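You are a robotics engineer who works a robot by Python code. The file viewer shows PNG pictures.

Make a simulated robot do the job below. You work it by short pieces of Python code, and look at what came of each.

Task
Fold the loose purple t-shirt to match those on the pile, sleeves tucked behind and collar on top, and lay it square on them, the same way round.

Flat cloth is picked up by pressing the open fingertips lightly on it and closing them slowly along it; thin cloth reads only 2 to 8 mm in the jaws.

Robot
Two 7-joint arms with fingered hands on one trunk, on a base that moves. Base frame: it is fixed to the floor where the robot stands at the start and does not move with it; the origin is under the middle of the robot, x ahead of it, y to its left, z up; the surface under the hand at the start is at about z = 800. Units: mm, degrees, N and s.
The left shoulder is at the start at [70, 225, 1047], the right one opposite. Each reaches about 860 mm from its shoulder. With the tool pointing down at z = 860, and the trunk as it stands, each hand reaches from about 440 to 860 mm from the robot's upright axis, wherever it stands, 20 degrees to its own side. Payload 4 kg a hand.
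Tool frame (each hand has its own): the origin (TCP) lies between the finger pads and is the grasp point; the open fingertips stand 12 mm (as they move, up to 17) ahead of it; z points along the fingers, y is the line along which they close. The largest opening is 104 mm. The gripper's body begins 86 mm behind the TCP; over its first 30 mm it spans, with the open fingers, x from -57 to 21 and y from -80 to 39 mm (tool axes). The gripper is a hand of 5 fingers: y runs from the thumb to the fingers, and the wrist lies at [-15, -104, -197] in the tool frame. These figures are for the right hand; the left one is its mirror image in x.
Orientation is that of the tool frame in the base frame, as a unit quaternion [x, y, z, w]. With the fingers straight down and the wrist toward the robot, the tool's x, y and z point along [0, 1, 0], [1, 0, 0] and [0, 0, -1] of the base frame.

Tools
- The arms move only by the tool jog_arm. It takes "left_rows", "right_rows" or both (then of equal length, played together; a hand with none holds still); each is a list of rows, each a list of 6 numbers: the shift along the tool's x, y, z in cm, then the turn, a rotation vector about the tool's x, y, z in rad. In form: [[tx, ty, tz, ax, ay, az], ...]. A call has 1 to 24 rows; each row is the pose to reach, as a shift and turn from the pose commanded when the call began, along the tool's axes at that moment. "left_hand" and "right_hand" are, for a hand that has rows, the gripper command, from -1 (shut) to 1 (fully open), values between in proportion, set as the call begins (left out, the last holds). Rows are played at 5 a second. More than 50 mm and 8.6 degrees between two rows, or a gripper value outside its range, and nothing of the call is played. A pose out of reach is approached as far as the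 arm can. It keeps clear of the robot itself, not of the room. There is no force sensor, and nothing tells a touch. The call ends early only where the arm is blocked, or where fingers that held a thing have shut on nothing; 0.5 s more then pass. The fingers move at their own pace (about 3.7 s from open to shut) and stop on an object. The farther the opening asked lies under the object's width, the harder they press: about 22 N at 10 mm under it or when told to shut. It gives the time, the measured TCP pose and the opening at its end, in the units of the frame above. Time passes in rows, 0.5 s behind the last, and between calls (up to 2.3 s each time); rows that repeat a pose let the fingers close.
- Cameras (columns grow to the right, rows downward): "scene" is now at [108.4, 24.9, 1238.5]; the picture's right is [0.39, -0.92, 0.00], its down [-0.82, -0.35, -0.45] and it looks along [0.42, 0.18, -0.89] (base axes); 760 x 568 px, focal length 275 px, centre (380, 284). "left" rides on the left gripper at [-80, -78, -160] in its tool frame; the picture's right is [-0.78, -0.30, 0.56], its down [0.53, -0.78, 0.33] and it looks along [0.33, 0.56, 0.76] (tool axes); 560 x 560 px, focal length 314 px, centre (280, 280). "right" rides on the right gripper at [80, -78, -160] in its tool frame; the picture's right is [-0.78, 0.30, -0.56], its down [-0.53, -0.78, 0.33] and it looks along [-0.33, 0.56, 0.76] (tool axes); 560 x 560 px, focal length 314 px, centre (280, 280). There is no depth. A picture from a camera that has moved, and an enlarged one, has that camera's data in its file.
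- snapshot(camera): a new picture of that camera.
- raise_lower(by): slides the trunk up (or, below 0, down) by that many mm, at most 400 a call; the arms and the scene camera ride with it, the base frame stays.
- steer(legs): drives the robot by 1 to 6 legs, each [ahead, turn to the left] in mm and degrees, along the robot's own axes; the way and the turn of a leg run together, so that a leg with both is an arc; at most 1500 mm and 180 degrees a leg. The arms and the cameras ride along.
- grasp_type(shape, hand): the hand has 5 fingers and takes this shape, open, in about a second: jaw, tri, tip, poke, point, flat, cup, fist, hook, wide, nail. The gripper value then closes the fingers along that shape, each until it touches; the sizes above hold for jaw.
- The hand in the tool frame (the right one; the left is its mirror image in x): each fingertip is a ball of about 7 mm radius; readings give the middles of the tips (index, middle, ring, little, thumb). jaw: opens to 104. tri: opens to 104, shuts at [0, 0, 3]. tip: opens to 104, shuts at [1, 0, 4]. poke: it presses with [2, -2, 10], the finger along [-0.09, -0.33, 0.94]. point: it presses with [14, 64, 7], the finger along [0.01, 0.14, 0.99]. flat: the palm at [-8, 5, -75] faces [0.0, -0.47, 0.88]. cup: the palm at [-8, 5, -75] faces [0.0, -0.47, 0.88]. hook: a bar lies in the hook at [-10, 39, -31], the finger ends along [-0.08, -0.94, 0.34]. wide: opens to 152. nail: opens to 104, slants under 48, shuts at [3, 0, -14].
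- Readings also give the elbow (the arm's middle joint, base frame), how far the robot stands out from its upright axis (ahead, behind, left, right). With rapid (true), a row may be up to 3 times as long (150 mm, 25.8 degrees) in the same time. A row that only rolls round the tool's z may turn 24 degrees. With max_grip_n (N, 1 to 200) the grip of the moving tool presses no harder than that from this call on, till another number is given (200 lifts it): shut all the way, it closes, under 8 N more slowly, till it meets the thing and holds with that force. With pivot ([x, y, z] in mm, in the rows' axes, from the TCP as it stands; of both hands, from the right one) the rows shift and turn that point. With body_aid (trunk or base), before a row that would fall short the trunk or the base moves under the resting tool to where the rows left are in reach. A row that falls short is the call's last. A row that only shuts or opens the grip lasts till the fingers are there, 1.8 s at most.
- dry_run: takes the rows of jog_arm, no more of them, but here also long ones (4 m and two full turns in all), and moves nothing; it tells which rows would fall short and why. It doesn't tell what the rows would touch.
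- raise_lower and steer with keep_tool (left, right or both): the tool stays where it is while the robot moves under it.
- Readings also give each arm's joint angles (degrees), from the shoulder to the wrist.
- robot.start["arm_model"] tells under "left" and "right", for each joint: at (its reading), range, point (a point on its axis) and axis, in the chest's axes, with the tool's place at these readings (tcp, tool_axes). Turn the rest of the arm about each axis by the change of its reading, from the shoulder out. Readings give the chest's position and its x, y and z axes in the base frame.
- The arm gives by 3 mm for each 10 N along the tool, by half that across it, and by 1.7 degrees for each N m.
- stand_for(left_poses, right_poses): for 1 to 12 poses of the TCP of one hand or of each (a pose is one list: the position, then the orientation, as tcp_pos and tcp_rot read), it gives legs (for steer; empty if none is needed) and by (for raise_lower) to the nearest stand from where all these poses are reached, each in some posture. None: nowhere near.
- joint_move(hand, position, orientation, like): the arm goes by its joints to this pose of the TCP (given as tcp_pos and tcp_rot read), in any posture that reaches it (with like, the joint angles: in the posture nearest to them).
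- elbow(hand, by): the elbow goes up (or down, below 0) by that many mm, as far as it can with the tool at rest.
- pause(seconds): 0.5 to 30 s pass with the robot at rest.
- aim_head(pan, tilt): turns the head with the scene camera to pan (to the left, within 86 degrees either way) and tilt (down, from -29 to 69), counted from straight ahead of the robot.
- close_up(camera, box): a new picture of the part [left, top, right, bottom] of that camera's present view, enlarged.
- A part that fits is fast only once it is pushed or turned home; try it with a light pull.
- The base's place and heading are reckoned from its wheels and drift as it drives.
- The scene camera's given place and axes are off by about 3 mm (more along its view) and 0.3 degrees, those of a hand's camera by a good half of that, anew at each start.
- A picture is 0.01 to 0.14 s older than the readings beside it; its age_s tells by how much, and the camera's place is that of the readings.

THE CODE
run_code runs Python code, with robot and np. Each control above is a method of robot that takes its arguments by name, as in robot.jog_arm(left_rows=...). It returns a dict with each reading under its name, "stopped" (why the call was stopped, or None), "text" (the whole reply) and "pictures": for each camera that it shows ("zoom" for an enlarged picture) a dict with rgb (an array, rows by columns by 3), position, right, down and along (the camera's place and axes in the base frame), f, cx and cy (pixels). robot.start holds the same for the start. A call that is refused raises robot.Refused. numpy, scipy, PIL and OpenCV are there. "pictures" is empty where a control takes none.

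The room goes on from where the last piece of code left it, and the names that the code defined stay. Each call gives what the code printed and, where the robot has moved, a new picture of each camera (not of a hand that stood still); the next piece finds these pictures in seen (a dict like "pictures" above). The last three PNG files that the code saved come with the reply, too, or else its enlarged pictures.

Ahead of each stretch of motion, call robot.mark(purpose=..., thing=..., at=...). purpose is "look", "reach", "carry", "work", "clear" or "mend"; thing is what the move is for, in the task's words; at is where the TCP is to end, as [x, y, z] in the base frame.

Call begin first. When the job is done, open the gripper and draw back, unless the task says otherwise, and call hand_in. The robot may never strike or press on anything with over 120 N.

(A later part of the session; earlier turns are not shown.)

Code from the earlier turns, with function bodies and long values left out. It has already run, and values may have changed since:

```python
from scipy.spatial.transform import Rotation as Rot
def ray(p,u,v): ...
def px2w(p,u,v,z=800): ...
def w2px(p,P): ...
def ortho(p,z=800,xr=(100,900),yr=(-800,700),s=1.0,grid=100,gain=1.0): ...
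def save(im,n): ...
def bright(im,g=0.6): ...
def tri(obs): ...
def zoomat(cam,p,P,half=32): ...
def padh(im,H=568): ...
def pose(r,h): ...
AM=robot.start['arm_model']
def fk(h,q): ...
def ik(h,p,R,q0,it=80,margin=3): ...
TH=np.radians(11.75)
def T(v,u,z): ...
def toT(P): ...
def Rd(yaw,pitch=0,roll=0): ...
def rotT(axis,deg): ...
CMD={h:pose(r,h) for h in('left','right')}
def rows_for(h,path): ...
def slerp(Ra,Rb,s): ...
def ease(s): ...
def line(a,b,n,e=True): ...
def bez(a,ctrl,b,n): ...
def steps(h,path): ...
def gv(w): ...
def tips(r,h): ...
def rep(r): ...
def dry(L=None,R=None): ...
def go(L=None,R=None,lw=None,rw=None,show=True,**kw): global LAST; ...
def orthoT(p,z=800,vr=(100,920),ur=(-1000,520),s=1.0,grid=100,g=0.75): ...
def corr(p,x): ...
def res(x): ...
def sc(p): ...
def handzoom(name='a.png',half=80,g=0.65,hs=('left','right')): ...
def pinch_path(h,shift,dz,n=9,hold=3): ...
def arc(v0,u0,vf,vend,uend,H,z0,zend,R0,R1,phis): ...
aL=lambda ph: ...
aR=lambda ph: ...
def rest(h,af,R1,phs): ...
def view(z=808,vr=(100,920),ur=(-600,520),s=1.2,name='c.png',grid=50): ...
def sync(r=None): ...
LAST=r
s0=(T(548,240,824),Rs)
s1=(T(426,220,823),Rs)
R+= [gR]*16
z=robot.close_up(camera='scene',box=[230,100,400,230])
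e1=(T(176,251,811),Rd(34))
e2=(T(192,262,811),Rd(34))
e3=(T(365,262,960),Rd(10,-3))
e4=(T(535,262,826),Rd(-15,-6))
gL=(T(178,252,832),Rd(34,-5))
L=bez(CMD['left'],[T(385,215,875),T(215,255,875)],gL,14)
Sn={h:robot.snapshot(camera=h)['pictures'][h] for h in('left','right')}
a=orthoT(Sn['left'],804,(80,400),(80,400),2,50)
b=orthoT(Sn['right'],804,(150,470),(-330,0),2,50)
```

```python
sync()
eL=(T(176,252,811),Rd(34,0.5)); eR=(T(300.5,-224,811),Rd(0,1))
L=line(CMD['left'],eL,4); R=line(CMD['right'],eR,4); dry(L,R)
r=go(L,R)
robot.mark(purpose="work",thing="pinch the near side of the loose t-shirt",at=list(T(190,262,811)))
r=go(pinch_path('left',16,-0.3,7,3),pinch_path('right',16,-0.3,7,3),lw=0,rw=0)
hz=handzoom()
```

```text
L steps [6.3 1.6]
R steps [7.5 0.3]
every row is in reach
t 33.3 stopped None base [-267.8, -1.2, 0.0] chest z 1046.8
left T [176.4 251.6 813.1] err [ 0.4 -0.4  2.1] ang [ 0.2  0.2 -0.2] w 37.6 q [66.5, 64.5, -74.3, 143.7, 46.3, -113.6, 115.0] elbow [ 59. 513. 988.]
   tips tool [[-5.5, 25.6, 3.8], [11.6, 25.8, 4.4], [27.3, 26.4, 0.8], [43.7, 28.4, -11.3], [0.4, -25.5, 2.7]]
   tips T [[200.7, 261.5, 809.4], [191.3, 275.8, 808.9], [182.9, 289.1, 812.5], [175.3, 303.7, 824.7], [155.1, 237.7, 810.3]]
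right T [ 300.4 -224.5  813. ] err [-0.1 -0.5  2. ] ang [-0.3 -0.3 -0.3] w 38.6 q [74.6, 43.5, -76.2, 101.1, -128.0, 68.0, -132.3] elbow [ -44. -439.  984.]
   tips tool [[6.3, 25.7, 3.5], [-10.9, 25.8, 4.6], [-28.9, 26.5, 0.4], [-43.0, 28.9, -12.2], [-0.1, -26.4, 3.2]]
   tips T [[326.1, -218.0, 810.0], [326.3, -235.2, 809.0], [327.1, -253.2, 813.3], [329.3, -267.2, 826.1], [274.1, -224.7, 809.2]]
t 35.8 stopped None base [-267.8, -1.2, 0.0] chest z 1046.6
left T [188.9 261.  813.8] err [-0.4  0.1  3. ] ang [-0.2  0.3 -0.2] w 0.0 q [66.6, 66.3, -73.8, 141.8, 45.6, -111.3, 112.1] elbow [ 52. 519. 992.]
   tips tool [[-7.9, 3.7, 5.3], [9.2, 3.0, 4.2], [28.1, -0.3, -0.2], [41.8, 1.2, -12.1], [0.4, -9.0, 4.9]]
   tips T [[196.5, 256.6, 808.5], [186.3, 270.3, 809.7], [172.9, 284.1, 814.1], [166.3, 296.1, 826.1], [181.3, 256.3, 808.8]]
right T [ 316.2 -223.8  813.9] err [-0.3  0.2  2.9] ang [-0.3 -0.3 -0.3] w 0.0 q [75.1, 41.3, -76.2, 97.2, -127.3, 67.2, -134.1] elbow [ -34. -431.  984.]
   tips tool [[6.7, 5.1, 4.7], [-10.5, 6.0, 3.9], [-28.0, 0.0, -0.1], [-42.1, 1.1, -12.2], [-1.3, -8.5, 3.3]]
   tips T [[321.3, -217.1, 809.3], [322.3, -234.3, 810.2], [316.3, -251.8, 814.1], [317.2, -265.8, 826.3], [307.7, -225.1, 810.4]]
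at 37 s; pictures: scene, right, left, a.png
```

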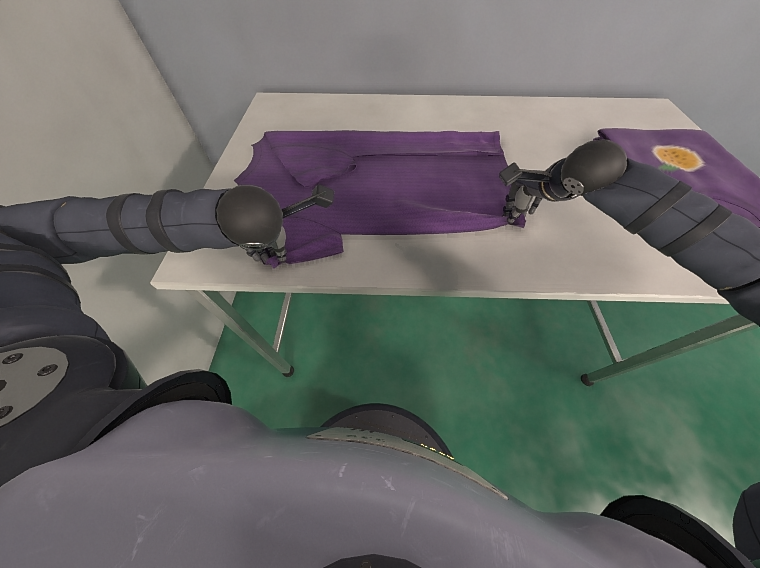

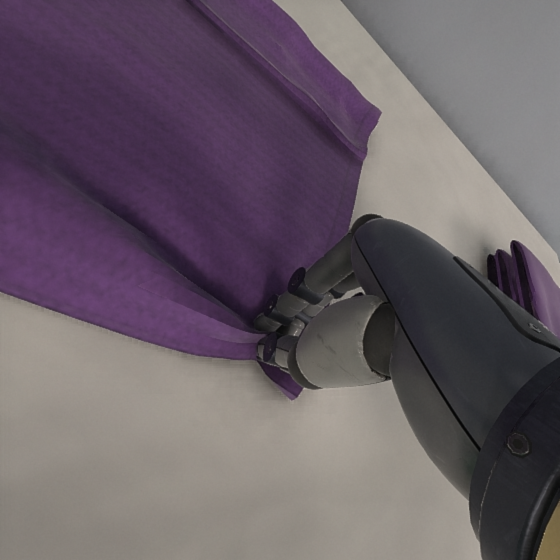

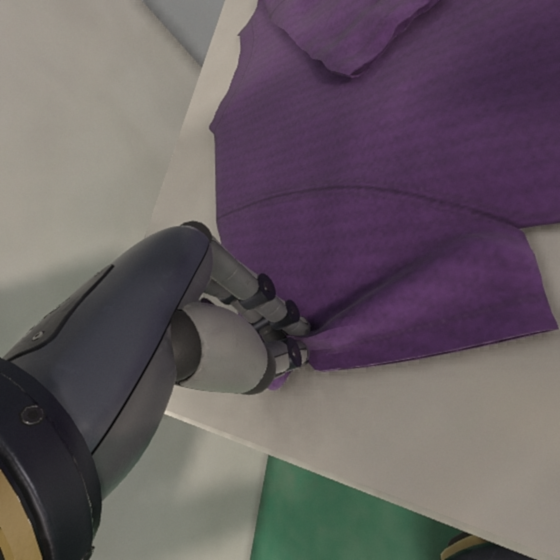

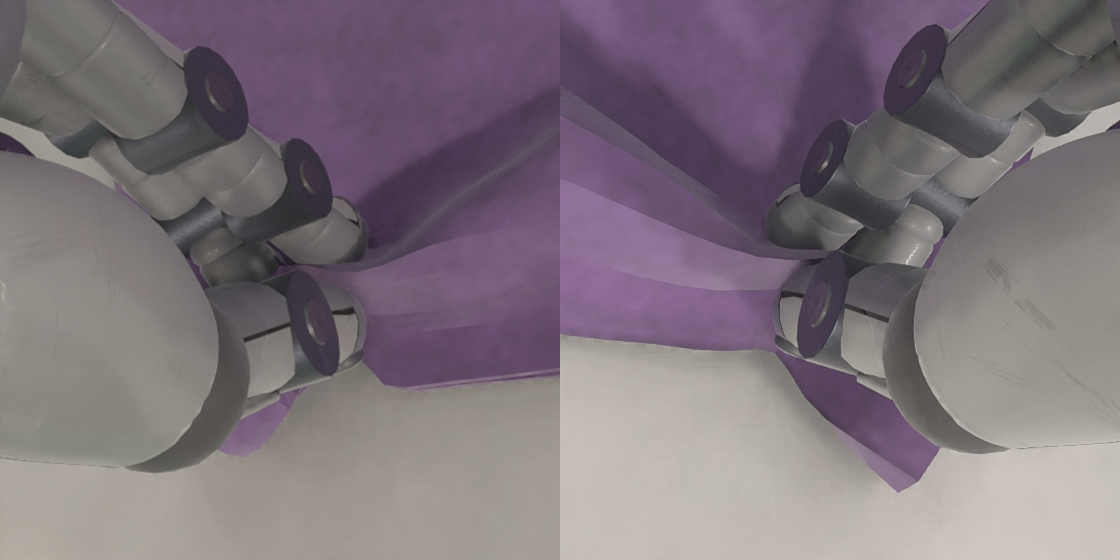

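```python
RL0=CMD['left'][1]; RR0=CMD['right'][1]
aL=lambda ph: arc(189,261,368,535,261,150,813,826,RL0,Rd(-12,-5),ph)
aR=lambda ph: arc(316,-224,380,446,-224,52,813,823,RR0,Rd(0,-9),ph)
ph=np.linspace(0,180,21)[1:]
dry(aL(ph),aR(ph))
robot.mark(purpose="work",thing="fold the near side and sleeve onto the back of the t-shirt",at=list(T(535,261,826)))
r=go(aL(ph[:18]),aR(ph[:18]))
p=view(z=810,vr=(150,800))
z=robot.close_up(camera='scene',box=[210,70,540,300]); save(bright(z['pictures']['zoom']['rgb']),'a.png')
```

```text
L steps [27.2  2.3]
R steps [10.7  0.5]
every row is in reach
t 40.7 stopped None base [-267.8, -1.2, 0.0] chest z 1045.6
left T [526.8 260.8 871.1] err [ 0.3 -0.2  0. ] ang [-0.   0.4 -0.2] w 0.0 q [82.2, 38.6, -65.5, 54.0, 63.1, -71.0, 17.6] elbow [ 155.  393. 1017.]
   tips tool [[-7.9, 3.7, 5.3], [9.2, 3.0, 4.2], [28.1, -0.3, -0.2], [41.8, 1.2, -12.1], [-1.2, -8.3, 4.2]]
   tips T [[529.1, 252.6, 865.4], [530.7, 269.6, 866.8], [530.1, 288.7, 871.6], [534.2, 301.9, 883.5], [518.2, 260.7, 867.5]]
right T [ 442.2 -223.5  838.9] err [-0.6  0.5  0.8] ang [-0.2 -0.1 -0.1] w 0.0 q [84.7, 14.1, -74.6, 43.9, -112.3, 68.0, -162.6] elbow [  64. -307. 1021.]
   tips tool [[5.9, 5.5, 5.9], [-10.5, 6.0, 3.9], [-28.0, 0.0, -0.1], [-42.1, 1.1, -12.2], [-1.3, -8.5, 3.3]]
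   tips T [[446.9, -217.6, 832.3], [447.7, -234.0, 834.2], [442.3, -251.5, 839.0], [445.1, -265.6, 850.9], [433.4, -224.9, 836.8]]
at 41 s; pictures: scene, right, left, c.png, a.png
```

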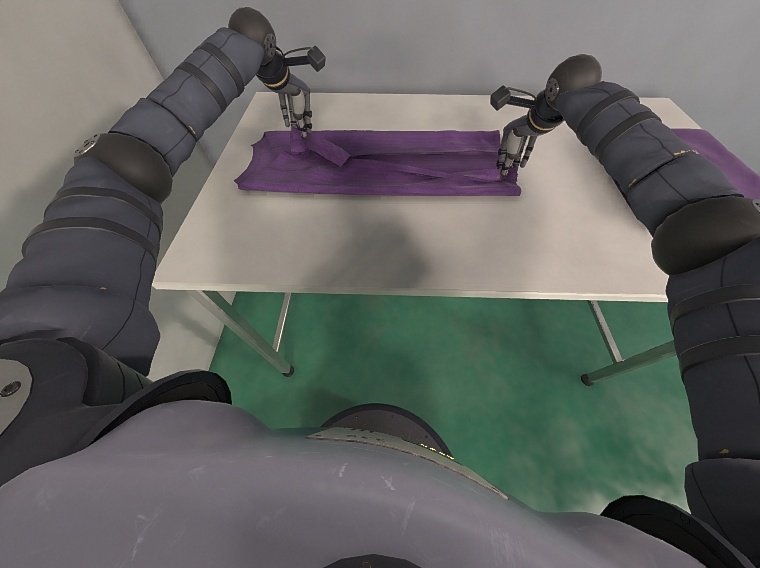

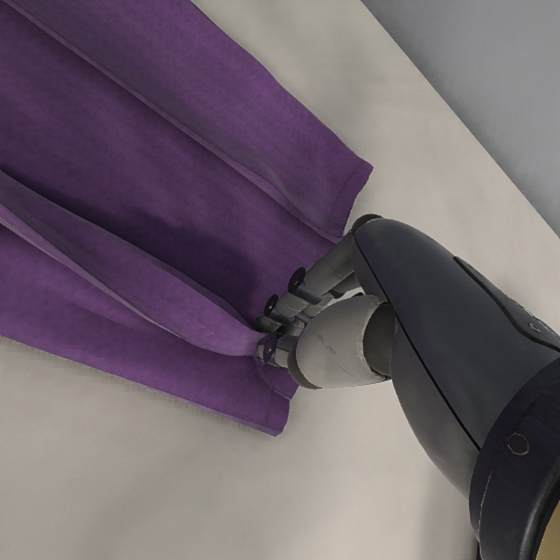

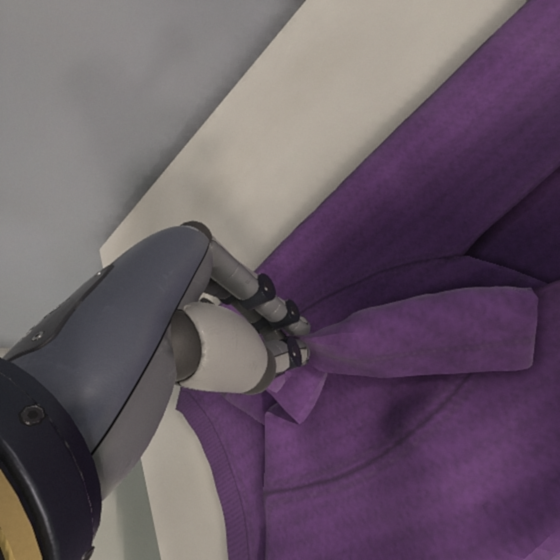

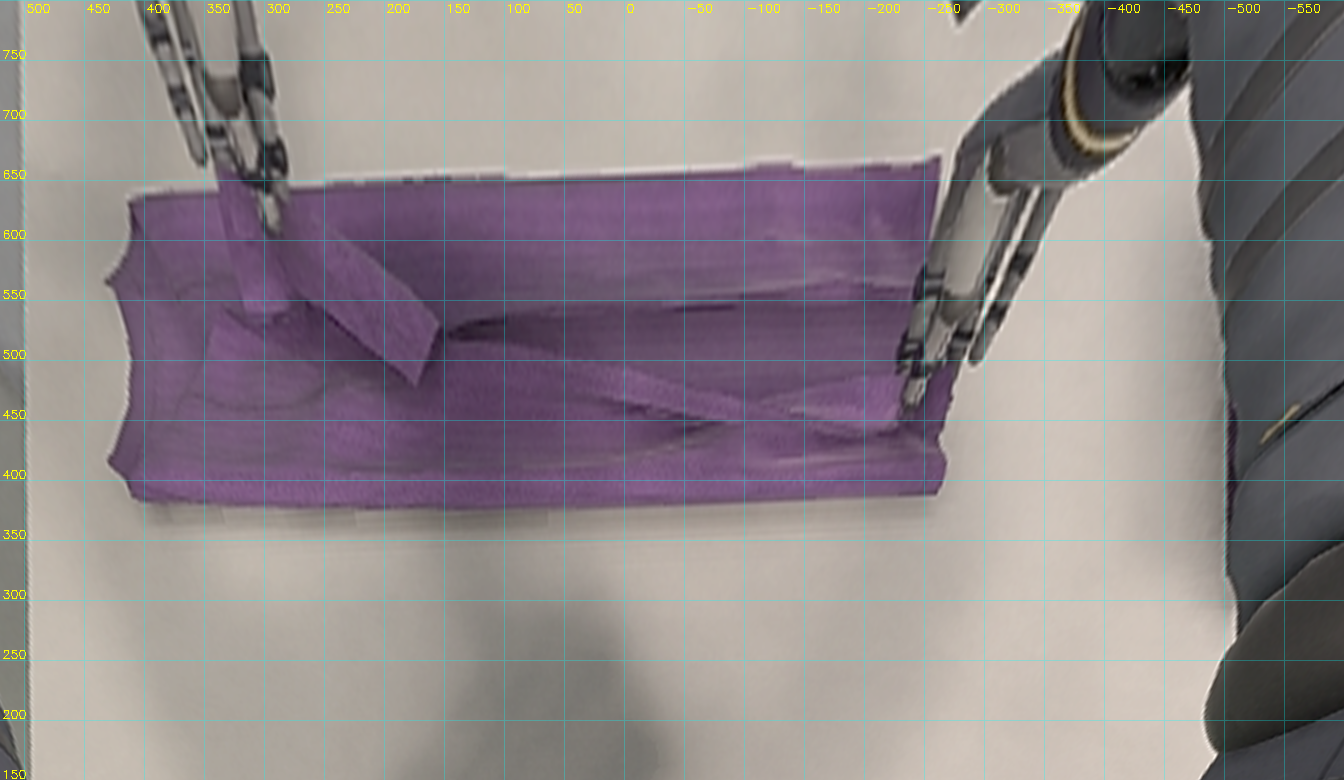

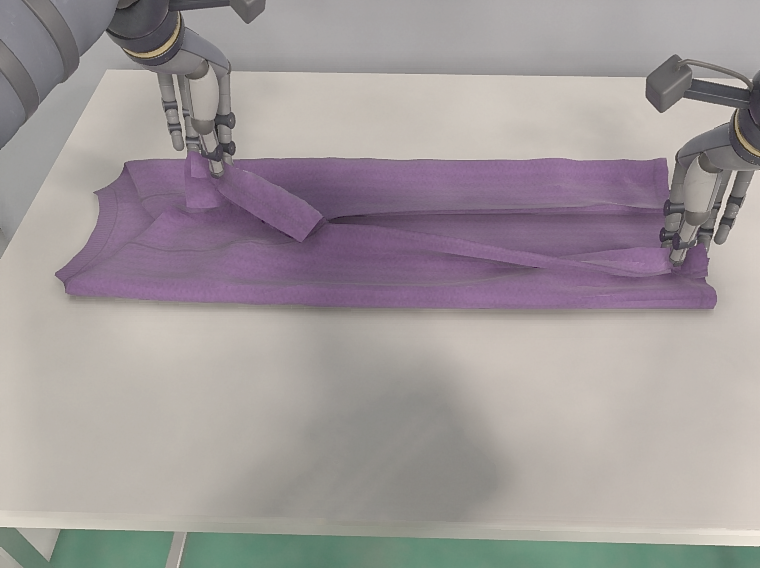

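```python
from scipy.interpolate import CubicSpline
def spl(pts,n,Rs=None,h=None):
    pts=np.array(pts,float); t=np.arange(len(pts)); cs=CubicSpline(t,pts,bc_type='natural')
    tt=np.linspace(0,t[-1],n+1)[1:]; out=[]
    for x in tt:
        i=min(int(x),len(pts)-2)
        R=slerp(Rs[i],Rs[i+1],x-i) if Rs is not None else CMD[h][1]
        out.append((T(*cs(x)),R))
    return out
pl=[(526.5,261,871),(490,261,922),(440,261,957),(385,261,968),(338,261,958),(312,261,938),(340,261,918),(390,261,898),(445,261,878),(495,261,856),(522,261,838)]
pr=[(442.8,-224,838),(432,-224,846),(412,-224,854),(388,-224,858),(368,-224,855),(358,-224,849),(368,-224,846),(388,-224,843),(410,-224,839),(428,-224,833),(437,-224,828)]
L=spl(pl,24,h='left'); R=spl(pr,24,h='right'); dry(L,R)
robot.mark(purpose="mend",thing="near side fold of the t-shirt, set to the pile's width",at=list(T(522,261,838)))
r=go(L,R)
p=view(z=810,vr=(150,800))
z=robot.close_up(camera='scene',box=[210,70,540,300]); save(bright(z['pictures']['zoom']['rgb']),'a.png')
```

```text
L steps [26.3  0. ]
R steps [10.3  0. ]
every row is in reach
t 46.5 stopped None base [-267.8, -1.2, 0.0] chest z 1045.5
left T [522.2 261.2 838.6] err [0.2 0.2 0.6] ang [0.1 0.4 0.1] w 0.0 q [78.3, 39.7, -65.0, 56.2, 62.1, -68.5, 18.5] elbow [ 150.  399. 1000.]
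   tips tool [[-7.9, 3.7, 5.3], [9.2, 3.0, 4.2], [28.1, -0.3, -0.2], [41.8, 1.2, -12.1], [-1.2, -8.3, 4.2]]
   tips T [[524.4, 253.0, 832.9], [526.1, 270.0, 834.3], [525.7, 289.1, 839.1], [529.9, 302.3, 851.0], [513.6, 261.2, 835.1]]
right T [ 436.9 -223.4  828.4] err [-0.1  0.6  0.4] ang [-0.1 -0.3 -0.2] w 0.0 q [83.8, 15.6, -75.8, 46.8, -112.4, 67.4, -160.8] elbow [  60. -315. 1016.]
   tips tool [[5.9, 5.5, 5.9], [-10.5, 6.0, 3.9], [-28.0, 0.0, -0.1], [-42.1, 1.1, -12.2], [-1.3, -8.5, 3.3]]
   tips T [[441.5, -217.6, 821.8], [442.3, -233.9, 823.8], [437.0, -251.4, 828.6], [439.8, -265.5, 840.5], [428.0, -224.8, 826.3]]
at 47 s; pictures: scene, right, left, c.png, a.png
```

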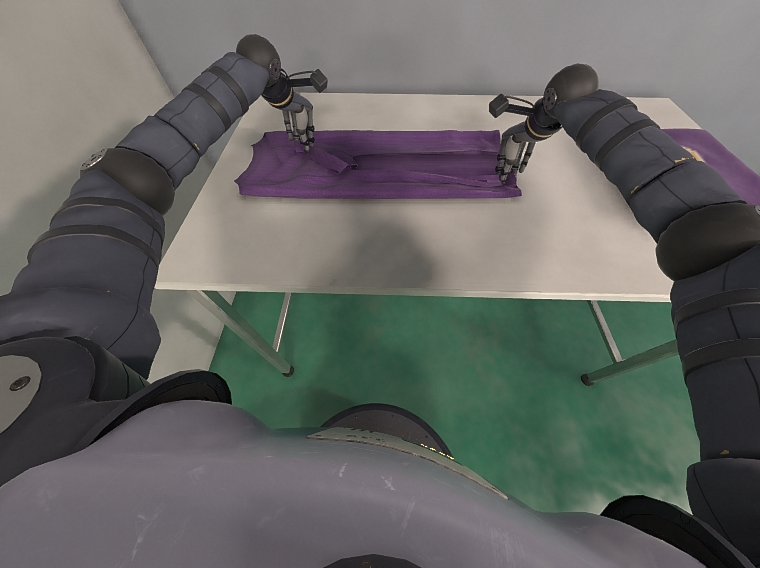

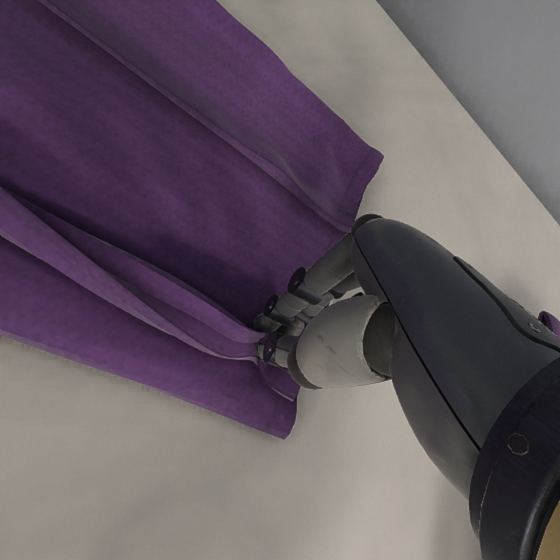

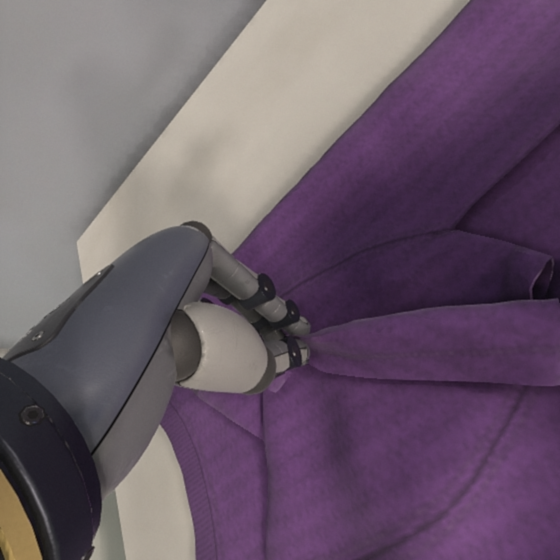

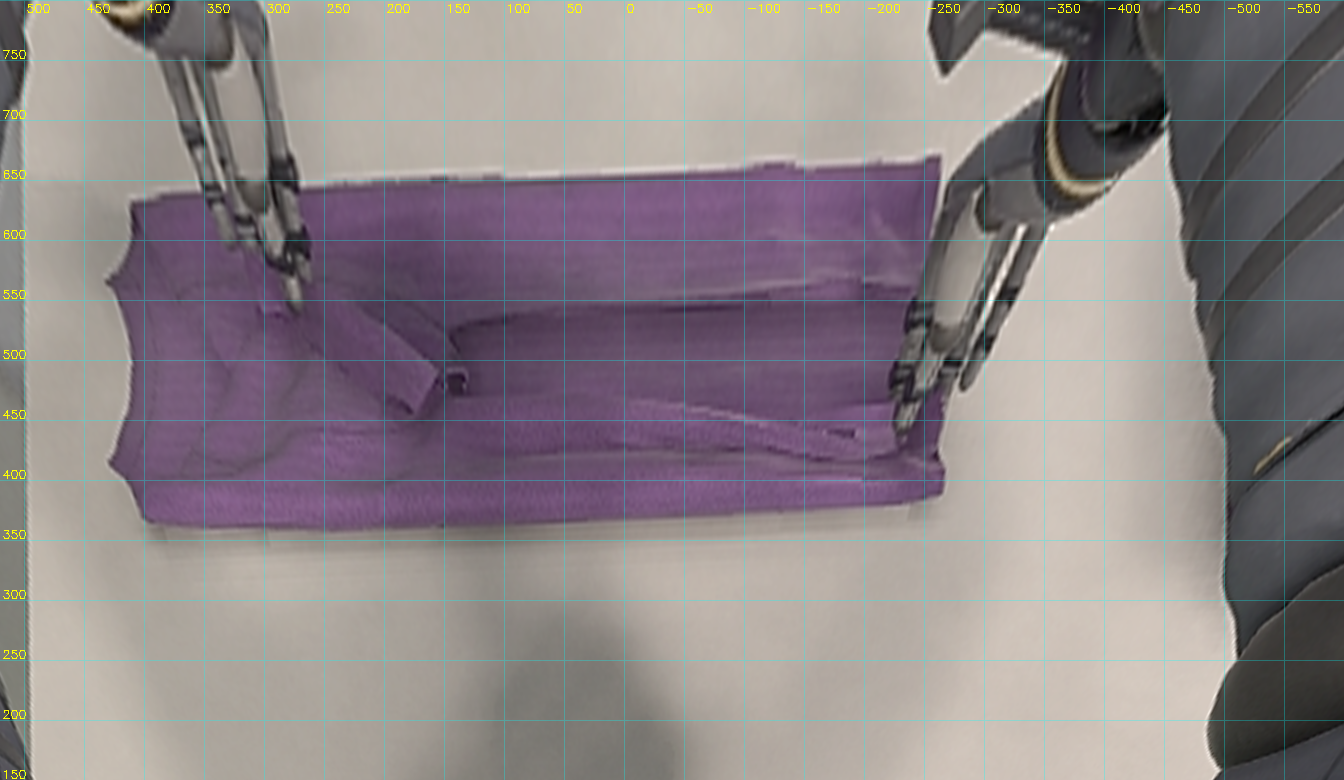

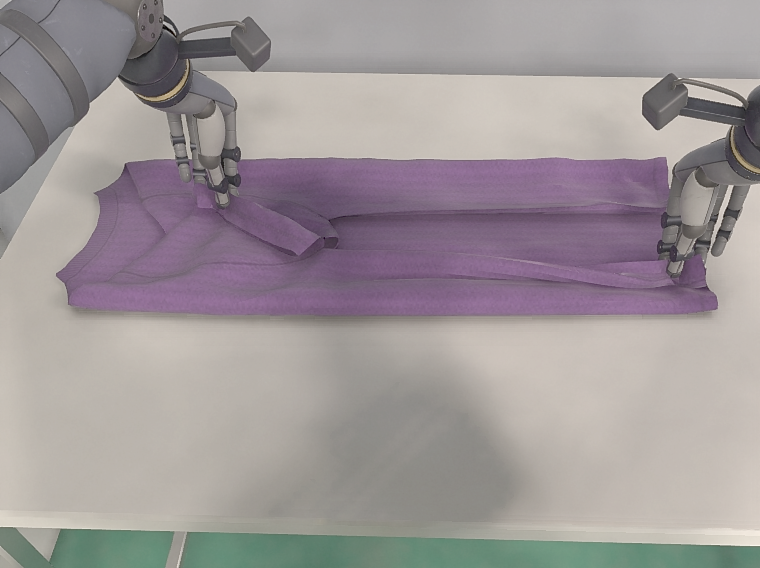

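```python
L=spl([(522,261,838),(538,260,833),(560,258,834),(590,252,837),(620,246,840)],12,[CMD['left'][1],Rd(-12,0),Rd(-12,8),Rd(-12,16),Rd(-12,23)])
R=spl([(437,-224,828),(452,-224,824),(474,-224,826),(504,-224,829),(536,-224,832)],12,[CMD['right'][1],Rd(0,-2),Rd(0,6),Rd(0,13),Rd(0,20)])
dry(L,R)
robot.mark(purpose="clear",thing="near side of the t-shirt, smoothing its edge",at=list(L[-1][0]))
r=go(L,R,lw=40,rw=40)
p=view(z=810,vr=(150,800))
z=robot.close_up(camera='scene',box=[210,70,540,300]); save(bright(z['pictures']['zoom']['rgb']),'a.png')
```

```text
L steps [10.7  2.7]
R steps [10.7  2.7]
every row is in reach
t 49.3 stopped None base [-267.8, -1.2, 0.0] chest z 1046.4
left T [620.7 245.8 839.9] err [ 0.7 -0.2 -0.1] ang [0.2 0.  0.1] w 41.2 q [73.0, 35.2, -61.9, 45.6, 57.5, -33.6, 11.4] elbow [154. 377. 974.]
   tips tool [[-5.5, 27.2, 4.2], [11.1, 26.8, 3.9], [26.7, 28.3, -0.3], [42.5, 29.7, -12.0], [-0.4, -28.3, 2.7]]
   tips T [[645.6, 234.8, 846.6], [648.6, 251.1, 846.7], [651.6, 266.4, 851.2], [651.7, 282.5, 862.5], [596.1, 250.6, 826.4]]
right T [ 535.9 -223.3  831.4] err [-0.1  0.7 -0.6] ang [-0.1  0.  -0.2] w 39.6 q [79.4, 12.2, -76.4, 39.5, -126.4, 34.7, -154.8] elbow [  64. -296.  991.]
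   tips tool [[6.4, 27.0, 4.0], [-11.9, 27.2, 3.5], [-27.4, 27.5, 0.2], [-43.4, 30.4, -11.8], [-0.4, -27.7, 3.0]]
   tips T [[562.6, -216.8, 836.9], [562.6, -235.1, 837.5], [561.8, -250.6, 840.7], [560.5, -266.6, 852.9], [510.9, -223.8, 819.1]]
at 50 s; pictures: scene, right, left, c.png, a.png
```

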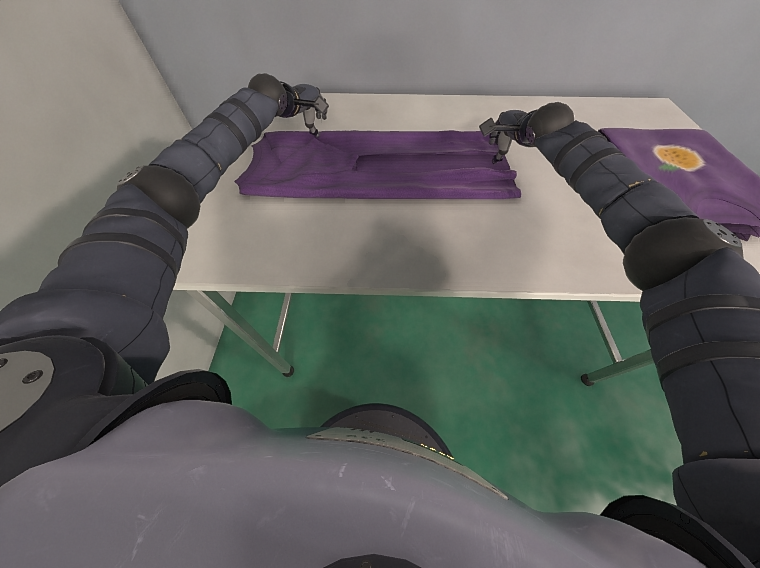

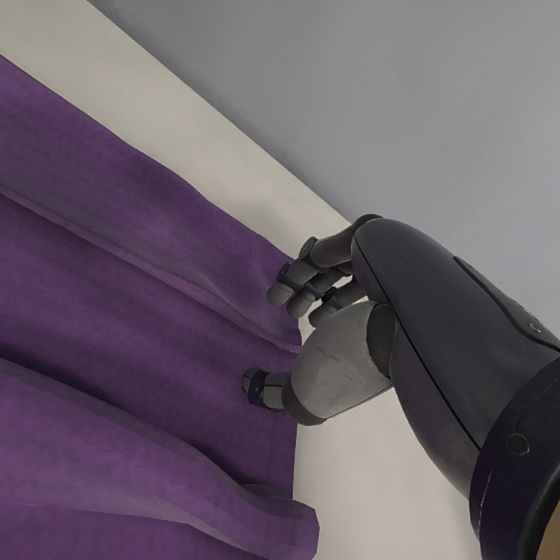

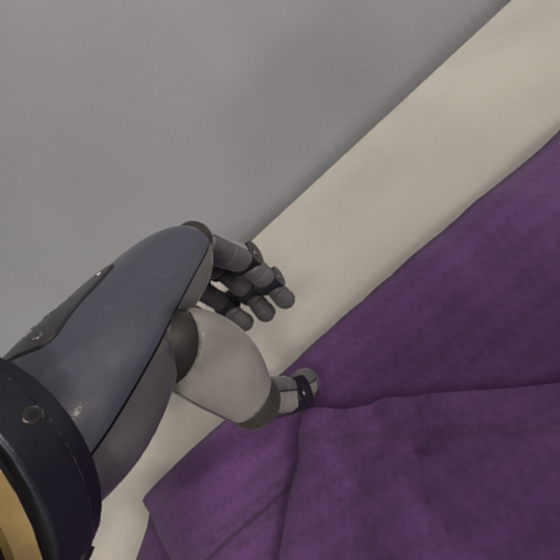

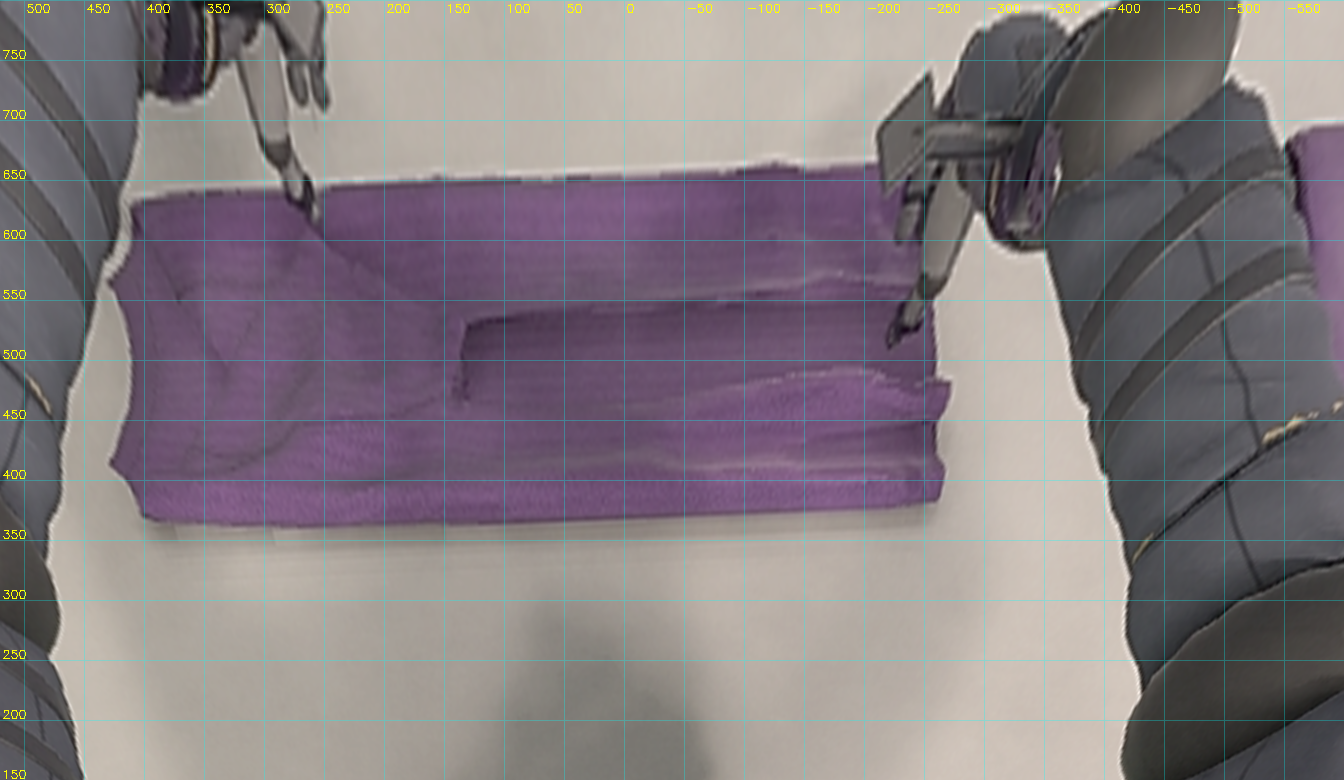

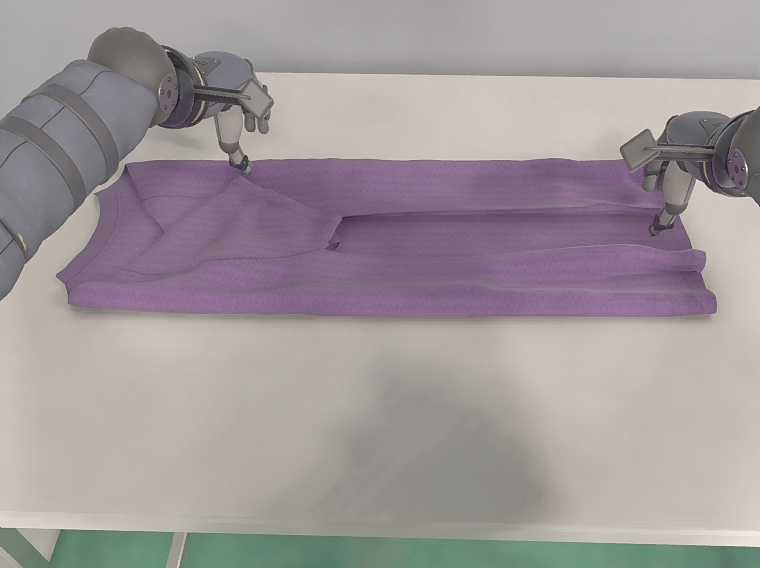

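```python
S4=dict(seen)
z1=zoomat('scene',S4['scene'],T(470,-170,815),45); z2=robot.close_up(camera='right',box=[60,280,340,560])['pictures']['zoom']
save(np.hstack([bright(z1['rgb'],0.55),padh(bright(z2['rgb'],0.55))]),'a.png')
```

```text
at 50 s; pictures: a.png
```

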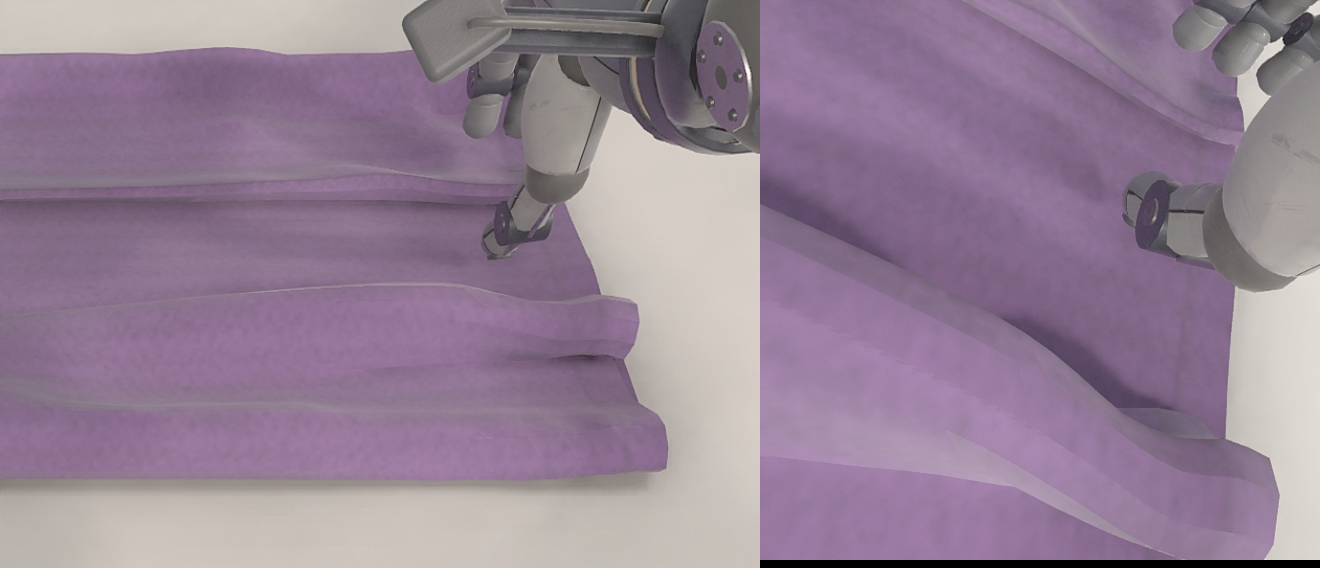

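```python
def chest_pose(st):  # st = v,u,heading(T),dz
    return T(st[0],st[1],1047+st[3]),Rot.from_euler('z',np.radians(st[2])+TH).as_matrix()
def to_chest(st,p,R):
    c,Rc=chest_pose(st); return Rc.T@(p-c),Rc.T@R
def margin(h,q):
    rg=np.array(AM[h]['range']); m=np.minimum(q-rg[:,0],rg[:,1]-q); return m.min(),int(m.argmin())+1
SEED={'left':[[78,45,-68,70,70,-65,10],[60,40,-50,90,50,-70,60],[110,50,-90,80,100,-70,0],[80,10,-75,60,80,-60,-40]],
      'right':[[78,35,-76,80,-120,65,-140],[60,30,-55,90,-130,70,-110],[110,40,-90,80,-100,70,-130],[80,5,-75,60,-110,70,-60]]}
def best(h,st,p,R):
    pc,Rc=to_chest(st,p,R); b=None
    for m in (12,1):
        for s in SEED[h]:
            q,e=ik(h,pc,Rc,s,it=40,margin=m)
            if e<1: return m,np.round(q),np.round(fk(h,q)[2][3])
            if b is None or e<b[0]: b=(e,q)
    return -round(b[0]),np.round(b[1]),None
K={'hemL':('left',T(415,-223,812),Rd(-88)),'hemR':('right',T(615,-223,812),Rd(92)),
   'apL':('left',T(405,75,1060),Rd(-88)),'apR':('right',T(605,75,1060),Rd(92)),
   'endL':('left',T(392,335,835),Rd(-88,15)),'endR':('right',T(592,345,835),Rd(92,-5)),
   'shL':('left',T(390,380,812),Rd(92,0,-6)),'shR':('right',T(610,385,812),Rd(92,0,6))}
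print(np.round(toT(Rd(92,0,-6)[:,2]),2),np.round(toT(Rd(92,0,6)[:,2]),2))
for st in[(-10,40,0,0),(-10,80,0,0),(-10,80,-10,0),(-10,80,0,120),(-10,80,30,0),(-10,80,30,120),(-10,80,40,120),(-10,40,35,120)]:
    print(st,{k:best(h,st,p,R)[0] for k,(h,p,R) in K.items()})
for n,(u,v) in {'left leg':(288,372),'right leg':(586,380)}.items(): print(n,np.round(toT(px2w(sc(S4['scene']),u,v,10))))
for n,(u,v) in {'base front':(375,404),'base R':(452,456),'base L':(322,427)}.items(): print(n,[np.round(px2w(sc(S4['scene']),u,v,z)-[-267.8,-1.2,0]) for z in(100,300)])
```

```text
[ 0.1   0.   -0.99] [-0.1  -0.   -0.99]
(-10, 40, 0, 0) {'hemL': 12, 'hemR': -143, 'apL': 12, 'apR': -165, 'endL': 12, 'endR': -117, 'shL': 1, 'shR': -128}
(-10, 80, 0, 0) {'hemL': 1, 'hemR': -133, 'apL': 12, 'apR': -155, 'endL': 12, 'endR': -108, 'shL': 1, 'shR': -123}
(-10, 80, -10, 0) {'hemL': 12, 'hemR': -55, 'apL': 12, 'apR': -212, 'endL': 12, 'endR': -123, 'shL': 1, 'shR': -147}
(-10, 80, 0, 120) {'hemL': 1, 'hemR': -42, 'apL': 12, 'apR': -110, 'endL': 12, 'endR': -99, 'shL': 1, 'shR': -123}
(-10, 80, 30, 0) {'hemL': -171, 'hemR': 12, 'apL': 12, 'apR': -106, 'endL': 12, 'endR': -67, 'shL': 12, 'shR': -91}
(-10, 80, 30, 120) {'hemL': -160, 'hemR': 1, 'apL': 12, 'apR': -101, 'endL': 12, 'endR': -55, 'shL': 12, 'shR': -73}
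(-10, 80, 40, 120) {'hemL': -260, 'hemR': 12, 'apL': 1, 'apR': -104, 'endL': 12, 'endR': -44, 'shL': 12, 'shR': -62}
(-10, 40, 35, 120) {'hemL': -187, 'hemR': 12, 'apL': 12, 'apR': -94, 'endL': 12, 'endR': -53, 'shL': 12, 'shR': -72}
left leg [154. 468.  10.]
right leg [ 175. -838.   10.]
base front [array([278.,  79., 100.]), array([250.,  68., 300.])]
base R [array([ 180., -229.,  100.]), array([ 169., -186.,  300.])]
base L [array([153., 250., 100.]), array([147., 209., 300.])]
at 50 s; pictures: none, as the robot has not moved
```

```python
SEED['right']=SEED['left']
for st in[(-10,40,0,0),(-10,80,0,0),(-10,80,-10,0),(-10,60,-5,0),(-10,80,0,120),(-10,60,20,0),(-10,60,30,0),(-10,60,30,120),(-10,60,40,0),(-10,60,40,120),(-10,20,35,0)]:
    print(st,{k:best(h,st,p,R)[0] for k,(h,p,R) in K.items()})
for k,(h,p,R) in K.items(): print(k,best(h,(-10,60,-5,0),p,R),best(h,(-10,60,35,0),p,R))
```

```text
(-10, 40, 0, 0) {'hemL': 12, 'hemR': 12, 'apL': 12, 'apR': 12, 'endL': 12, 'endR': -59, 'shL': 1, 'shR': -91}
(-10, 80, 0, 0) {'hemL': 1, 'hemR': 12, 'apL': 12, 'apR': 12, 'endL': 12, 'endR': -37, 'shL': 1, 'shR': -69}
(-10, 80, -10, 0) {'hemL': 12, 'hemR': 12, 'apL': 12, 'apR': -9, 'endL': 12, 'endR': -87, 'shL': 1, 'shR': -119}
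(-10, 60, -5, 0) {'hemL': 12, 'hemR': 12, 'apL': 12, 'apR': 12, 'endL': 12, 'endR': -74, 'shL': 1, 'shR': -106}
(-10, 80, 0, 120) {'hemL': 1, 'hemR': 12, 'apL': 12, 'apR': 12, 'endL': 12, 'endR': -45, 'shL': 1, 'shR': -82}
(-10, 60, 20, 0) {'hemL': -100, 'hemR': 12, 'apL': 12, 'apR': 12, 'endL': 12, 'endR': 12, 'shL': 12, 'shR': -14}
(-10, 60, 30, 0) {'hemL': -150, 'hemR': 12, 'apL': 12, 'apR': 12, 'endL': 12, 'endR': 12, 'shL': 12, 'shR': 12}
(-10, 60, 30, 120) {'hemL': -162, 'hemR': 12, 'apL': 12, 'apR': 12, 'endL': 12, 'endR': 12, 'shL': 12, 'shR': 12}
(-10, 60, 40, 0) {'hemL': -235, 'hemR': 12, 'apL': 1, 'apR': 12, 'endL': 12, 'endR': 12, 'shL': 12, 'shR': 12}
(-10, 60, 40, 120) {'hemL': -244, 'hemR': 12, 'apL': 1, 'apR': 12, 'endL': 12, 'endR': 12, 'shL': 12, 'shR': 12}
(-10, 20, 35, 0) {'hemL': -142, 'hemR': 12, 'apL': 12, 'apR': 12, 'endL': 12, 'endR': 12, 'shL': 12, 'shR': 12}
hemL (12, array([ 75.,  -8., -79.,  76.,  74., -62.,  -2.]), array([384., 161., -79.])) (-193, array([ 69., -22., -89.,  73.,  76., -49.,  -7.]), None)
hemR (12, array([ 78.,  27., -64.,  40., 104., -92., -85.]), array([ 366., -361.,  -55.])) (12, array([ 57., 102., -72.,  79., 138., -73., -90.]), array([  34., -552.,   31.]))
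apL (12, array([ 95.,  35., -56., 108., 110., -87.,  -3.]), array([346., 403.,  34.])) (12, array([108., -11., -73.,  69., 125., -79., -37.]), array([372., 143., 107.]))
apR (12, array([105.,  -8., -61.,  22., 104., -96., -58.]), array([ 380., -159.,   93.])) (12, array([ 93.,  63., -54.,  86., 108., -96., -27.]), array([ 235., -511.,   19.]))
endL (12, array([ 50.,  92., -60., 113., 139., -62., -80.]), array([ 81., 555.,   4.])) (12, array([ 69.,  21., -64.,  77., 116., -86., -71.]), array([ 366.,  329., -105.]))
endR (-74, array([ 90., -22., -98.,  35., 117., -48., -43.]), None) (12, array([ 78.,  28., -69.,  68.,  85., -70., -21.]), array([ 366., -362.,  -55.]))
shL (1, array([ 102.,   66., -113.,  135.,   70., -113.,  166.]), array([217., 520.,  23.])) (12, array([  98.,   10., -106.,  100.,   70., -103.,  148.]), array([396., 263.,  40.]))
shR (-106, array([ 86., -22., -99.,  34., 122., -41., -46.]), None) (12, array([ 77.,  19., -66.,  49.,  92., -67., -33.]), array([ 381., -315.,  -66.]))
at 50 s; pictures: none, as the robot has not moved
```

```python
def stand(r=None):
    r=r or LAST; x,y,hd=r['robot x, y, heading']; t=toT([x,y,0]); return (t[0],t[1],hd-np.degrees(TH),r['chest position'][2]-1047)
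def via(st_future,p,R,st_now=None):
    pc,Rc=to_chest(st_future,p,R); c,Rn=chest_pose(st_now or stand()); return c+Rn@pc,Rn@Rc
S1s=(-13,28,0,0); print(stand())
preL=via(S1s,T(415,-20,930),Rd(-65)); preR=via(S1s,T(615,-235,940),Rd(92))
print(np.round(toT(preL[0])),np.round(toT(preR[0])))
L=bez(CMD['left'],[T(600,240,930),T(350,150,950)],preL,16)
upR=(T(470,-260,950),Rd(0,35)); R=bez(CMD['right'],[T(530,-228,900)],upR,10); R+=[upR]*6
dry(L,R)
qR=ik('right',*to_chest(S1s,T(615,-235,940),Rd(92)),[85,27,-64,40,104,-100,-85],margin=8); print(qR)
```

```text
(np.float64(-262.4327476327398), np.float64(53.36040638835803), np.float64(-11.75), -0.599999999999909)
[147. -81. 929.] [ 299. -332.  939.]
L steps [56.   5.3]
R steps [17.6  1.9]
every row is in reach
(array([  87.4923773 ,   34.59724693,  -61.04822272,   48.25894434,
        106.624316  , -100.36125487,  -72.58851491]), np.float64(0.18448446090157256))
at 50 s; pictures: scene
```

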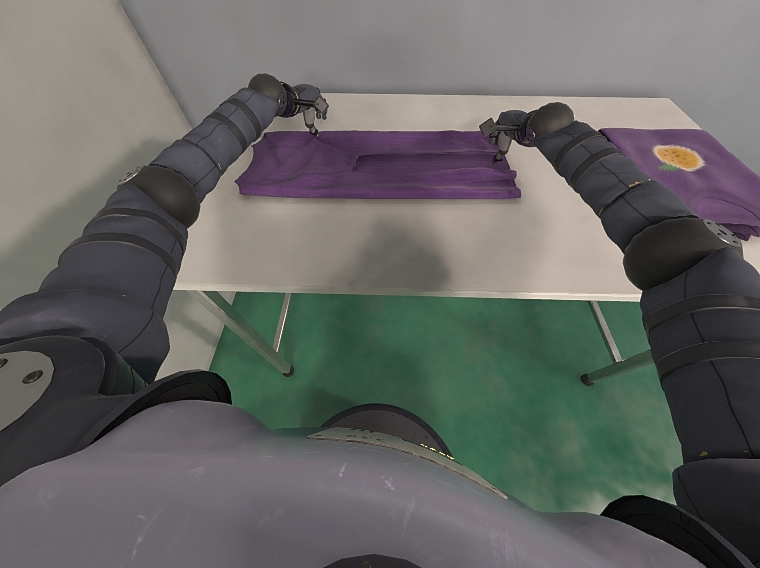

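```python
q0,_=ik('right',*to_chest(stand(),*upR),LAST['right_joint angles'])
c,Rc=chest_pose(stand())
for s in np.linspace(0,1,9):
    o=fk('right',q0+(qR[0]-q0)*s); print(round(s,2),np.round(toT(c+Rc@o[0])),'cam',np.round(toT(c+Rc@(o[0]+o[1]@np.array([80,-78,-160])))))
preL=via(S1s,T(430,60,930),Rd(-55))
L=bez(CMD['left'],[T(600,240,930),T(380,170,950)],preL,16); print(steps('left',L))
robot.mark(purpose="reach",thing="both hem corners of the t-shirt",at=list(T(615,-223,812)))
r=go(L,R,lw=50,rw=50)
```

```text
0.0 [ 470. -260.  950.] cam [ 314. -180. 1036.]
0.12 [ 468. -189. 1006.] cam [ 308. -208. 1117.]
0.25 [ 471. -194. 1115.] cam [ 311. -287. 1175.]
0.38 [ 481. -288. 1199.] cam [ 312. -385. 1179.]
0.5 [ 485. -423. 1197.] cam [ 305. -456. 1129.]
0.62 [ 471. -517. 1107.] cam [ 286. -470. 1065.]
0.75 [ 433. -517.  988.] cam [ 259. -438. 1031.]
0.88 [ 374. -433.  919.] cam [ 231. -400. 1049.]
1.0 [ 299. -332.  939.] cam [ 207. -395. 1099.]
(np.float64(49.346014300263526), np.float64(4.597992468147081))
t 53.5 stopped None base [-267.8, -1.2, 0.0] chest z 1045.1
left T [177.7  -6.4 928.9] err [-0.1 -0.9 -0.5] ang [ 0.2  0.1 -0. ] w 49.5 q [83.2, 37.6, -66.2, 121.2, 78.5, -76.8, 27.6] elbow [ 158.  387. 1021.]
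   tips tool [[-6.1, 31.4, 3.5], [10.8, 32.1, 4.1], [27.5, 31.8, 0.2], [41.6, 34.9, -12.5], [0.1, -33.2, 2.9]]
   tips T [[184.5, -37.7, 925.3], [200.3, -31.6, 924.7], [215.5, -24.8, 928.6], [229.7, -22.1, 941.3], [164.7, 24.1, 926.1]]
right T [ 469.9 -258.9  950.4] err [-0.1  1.1  0.4] ang [ 0.1 -0.  -0.3] w 48.8 q [78.7, 34.8, -70.0, 78.9, -146.8, 41.0, -133.5] elbow [  -4. -407.  997.]
   tips tool [[5.7, 31.7, 4.2], [-10.6, 32.2, 4.4], [-26.6, 32.5, -0.7], [-42.9, 34.7, -11.9], [-0.4, -33.0, 3.8]]
   tips T [[498.3, -253.1, 965.1], [498.9, -269.4, 965.3], [496.3, -285.4, 969.7], [491.7, -301.7, 980.2], [445.0, -259.5, 928.4]]
at 53 s; pictures: scene, right, left
```

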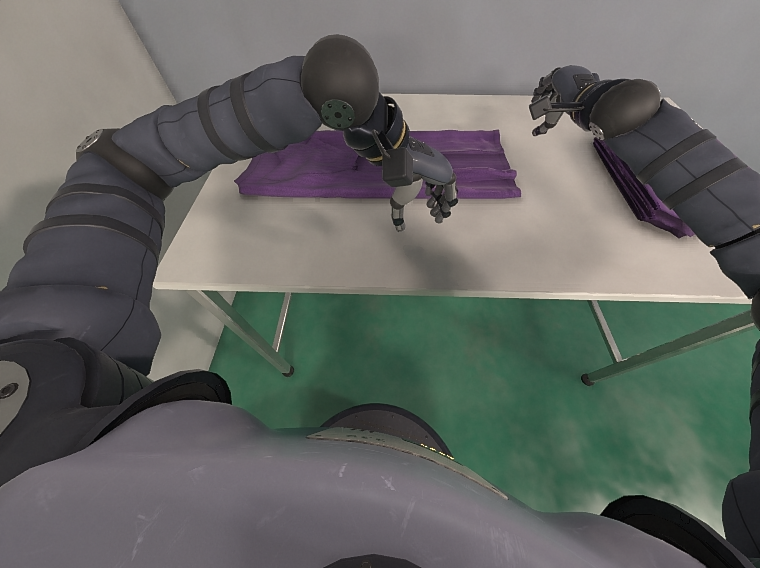

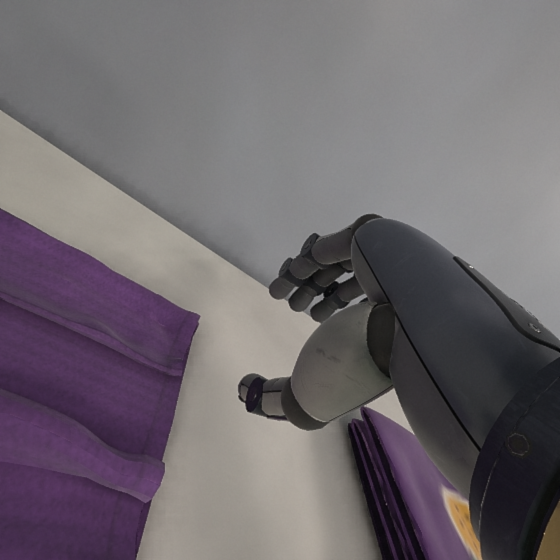

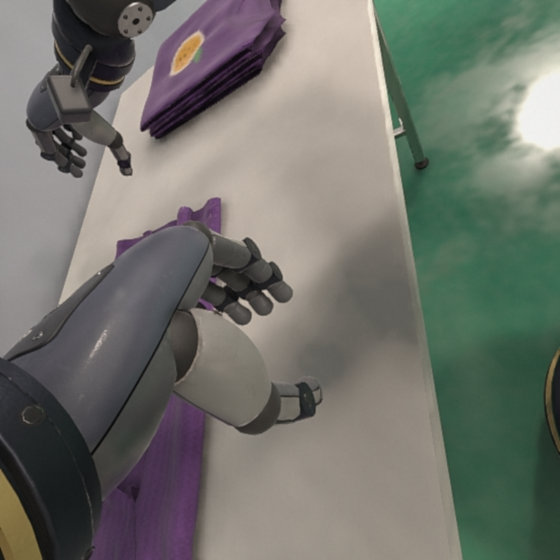

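```python
S5=dict(seen)
preR=via(S1s,T(615,-235,955),Rd(92))
qR=ik('right',*to_chest(S1s,T(615,-235,955),Rd(92)),qR[0],margin=8)
r=robot.joint_move(hand='right',position=list(map(float,preR[0])),orientation=list(map(float,Rot.from_matrix(preR[1]).as_quat())),like=list(map(float,qR[0]))); LAST=r; CMD['right']=preR; rep(r)
```

```text
t 59.7 stopped None base [-267.8, -1.2, 0.0] chest z 1045.2
left T [178.2  -6.2 928.9] err [ 0.4 -0.7 -0.5] ang [ 0.1  0.  -0. ] w 49.5 q [83.4, 37.8, -66.5, 121.2, 78.6, -76.5, 27.6] elbow [ 157.  388. 1022.]
   tips tool [[-6.1, 31.4, 3.5], [10.8, 32.1, 4.1], [27.5, 31.8, 0.2], [41.6, 34.9, -12.5], [0.1, -33.2, 2.9]]
   tips T [[185.0, -37.5, 925.3], [200.8, -31.4, 924.7], [216.0, -24.6, 928.7], [230.2, -21.9, 941.4], [165.1, 24.3, 926.1]]
right T [ 298.6 -332.2  952.6] err [-0.2 -0.2 -0.5] ang [0.1 0.  0.1] w 48.8 q [89.0, 33.7, -60.4, 46.8, 106.1, -101.9, -72.3] elbow [   3. -403. 1050.]
   tips tool [[5.7, 31.7, 4.2], [-10.6, 32.2, 4.4], [-26.6, 32.5, -0.7], [-42.9, 34.7, -11.9], [-0.4, -33.0, 3.8]]
   tips T [[298.4, -300.0, 948.3], [314.5, -302.3, 948.1], [330.4, -304.7, 953.2], [346.8, -305.3, 964.4], [293.4, -364.8, 948.9]]
at 60 s; pictures: scene, right
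```

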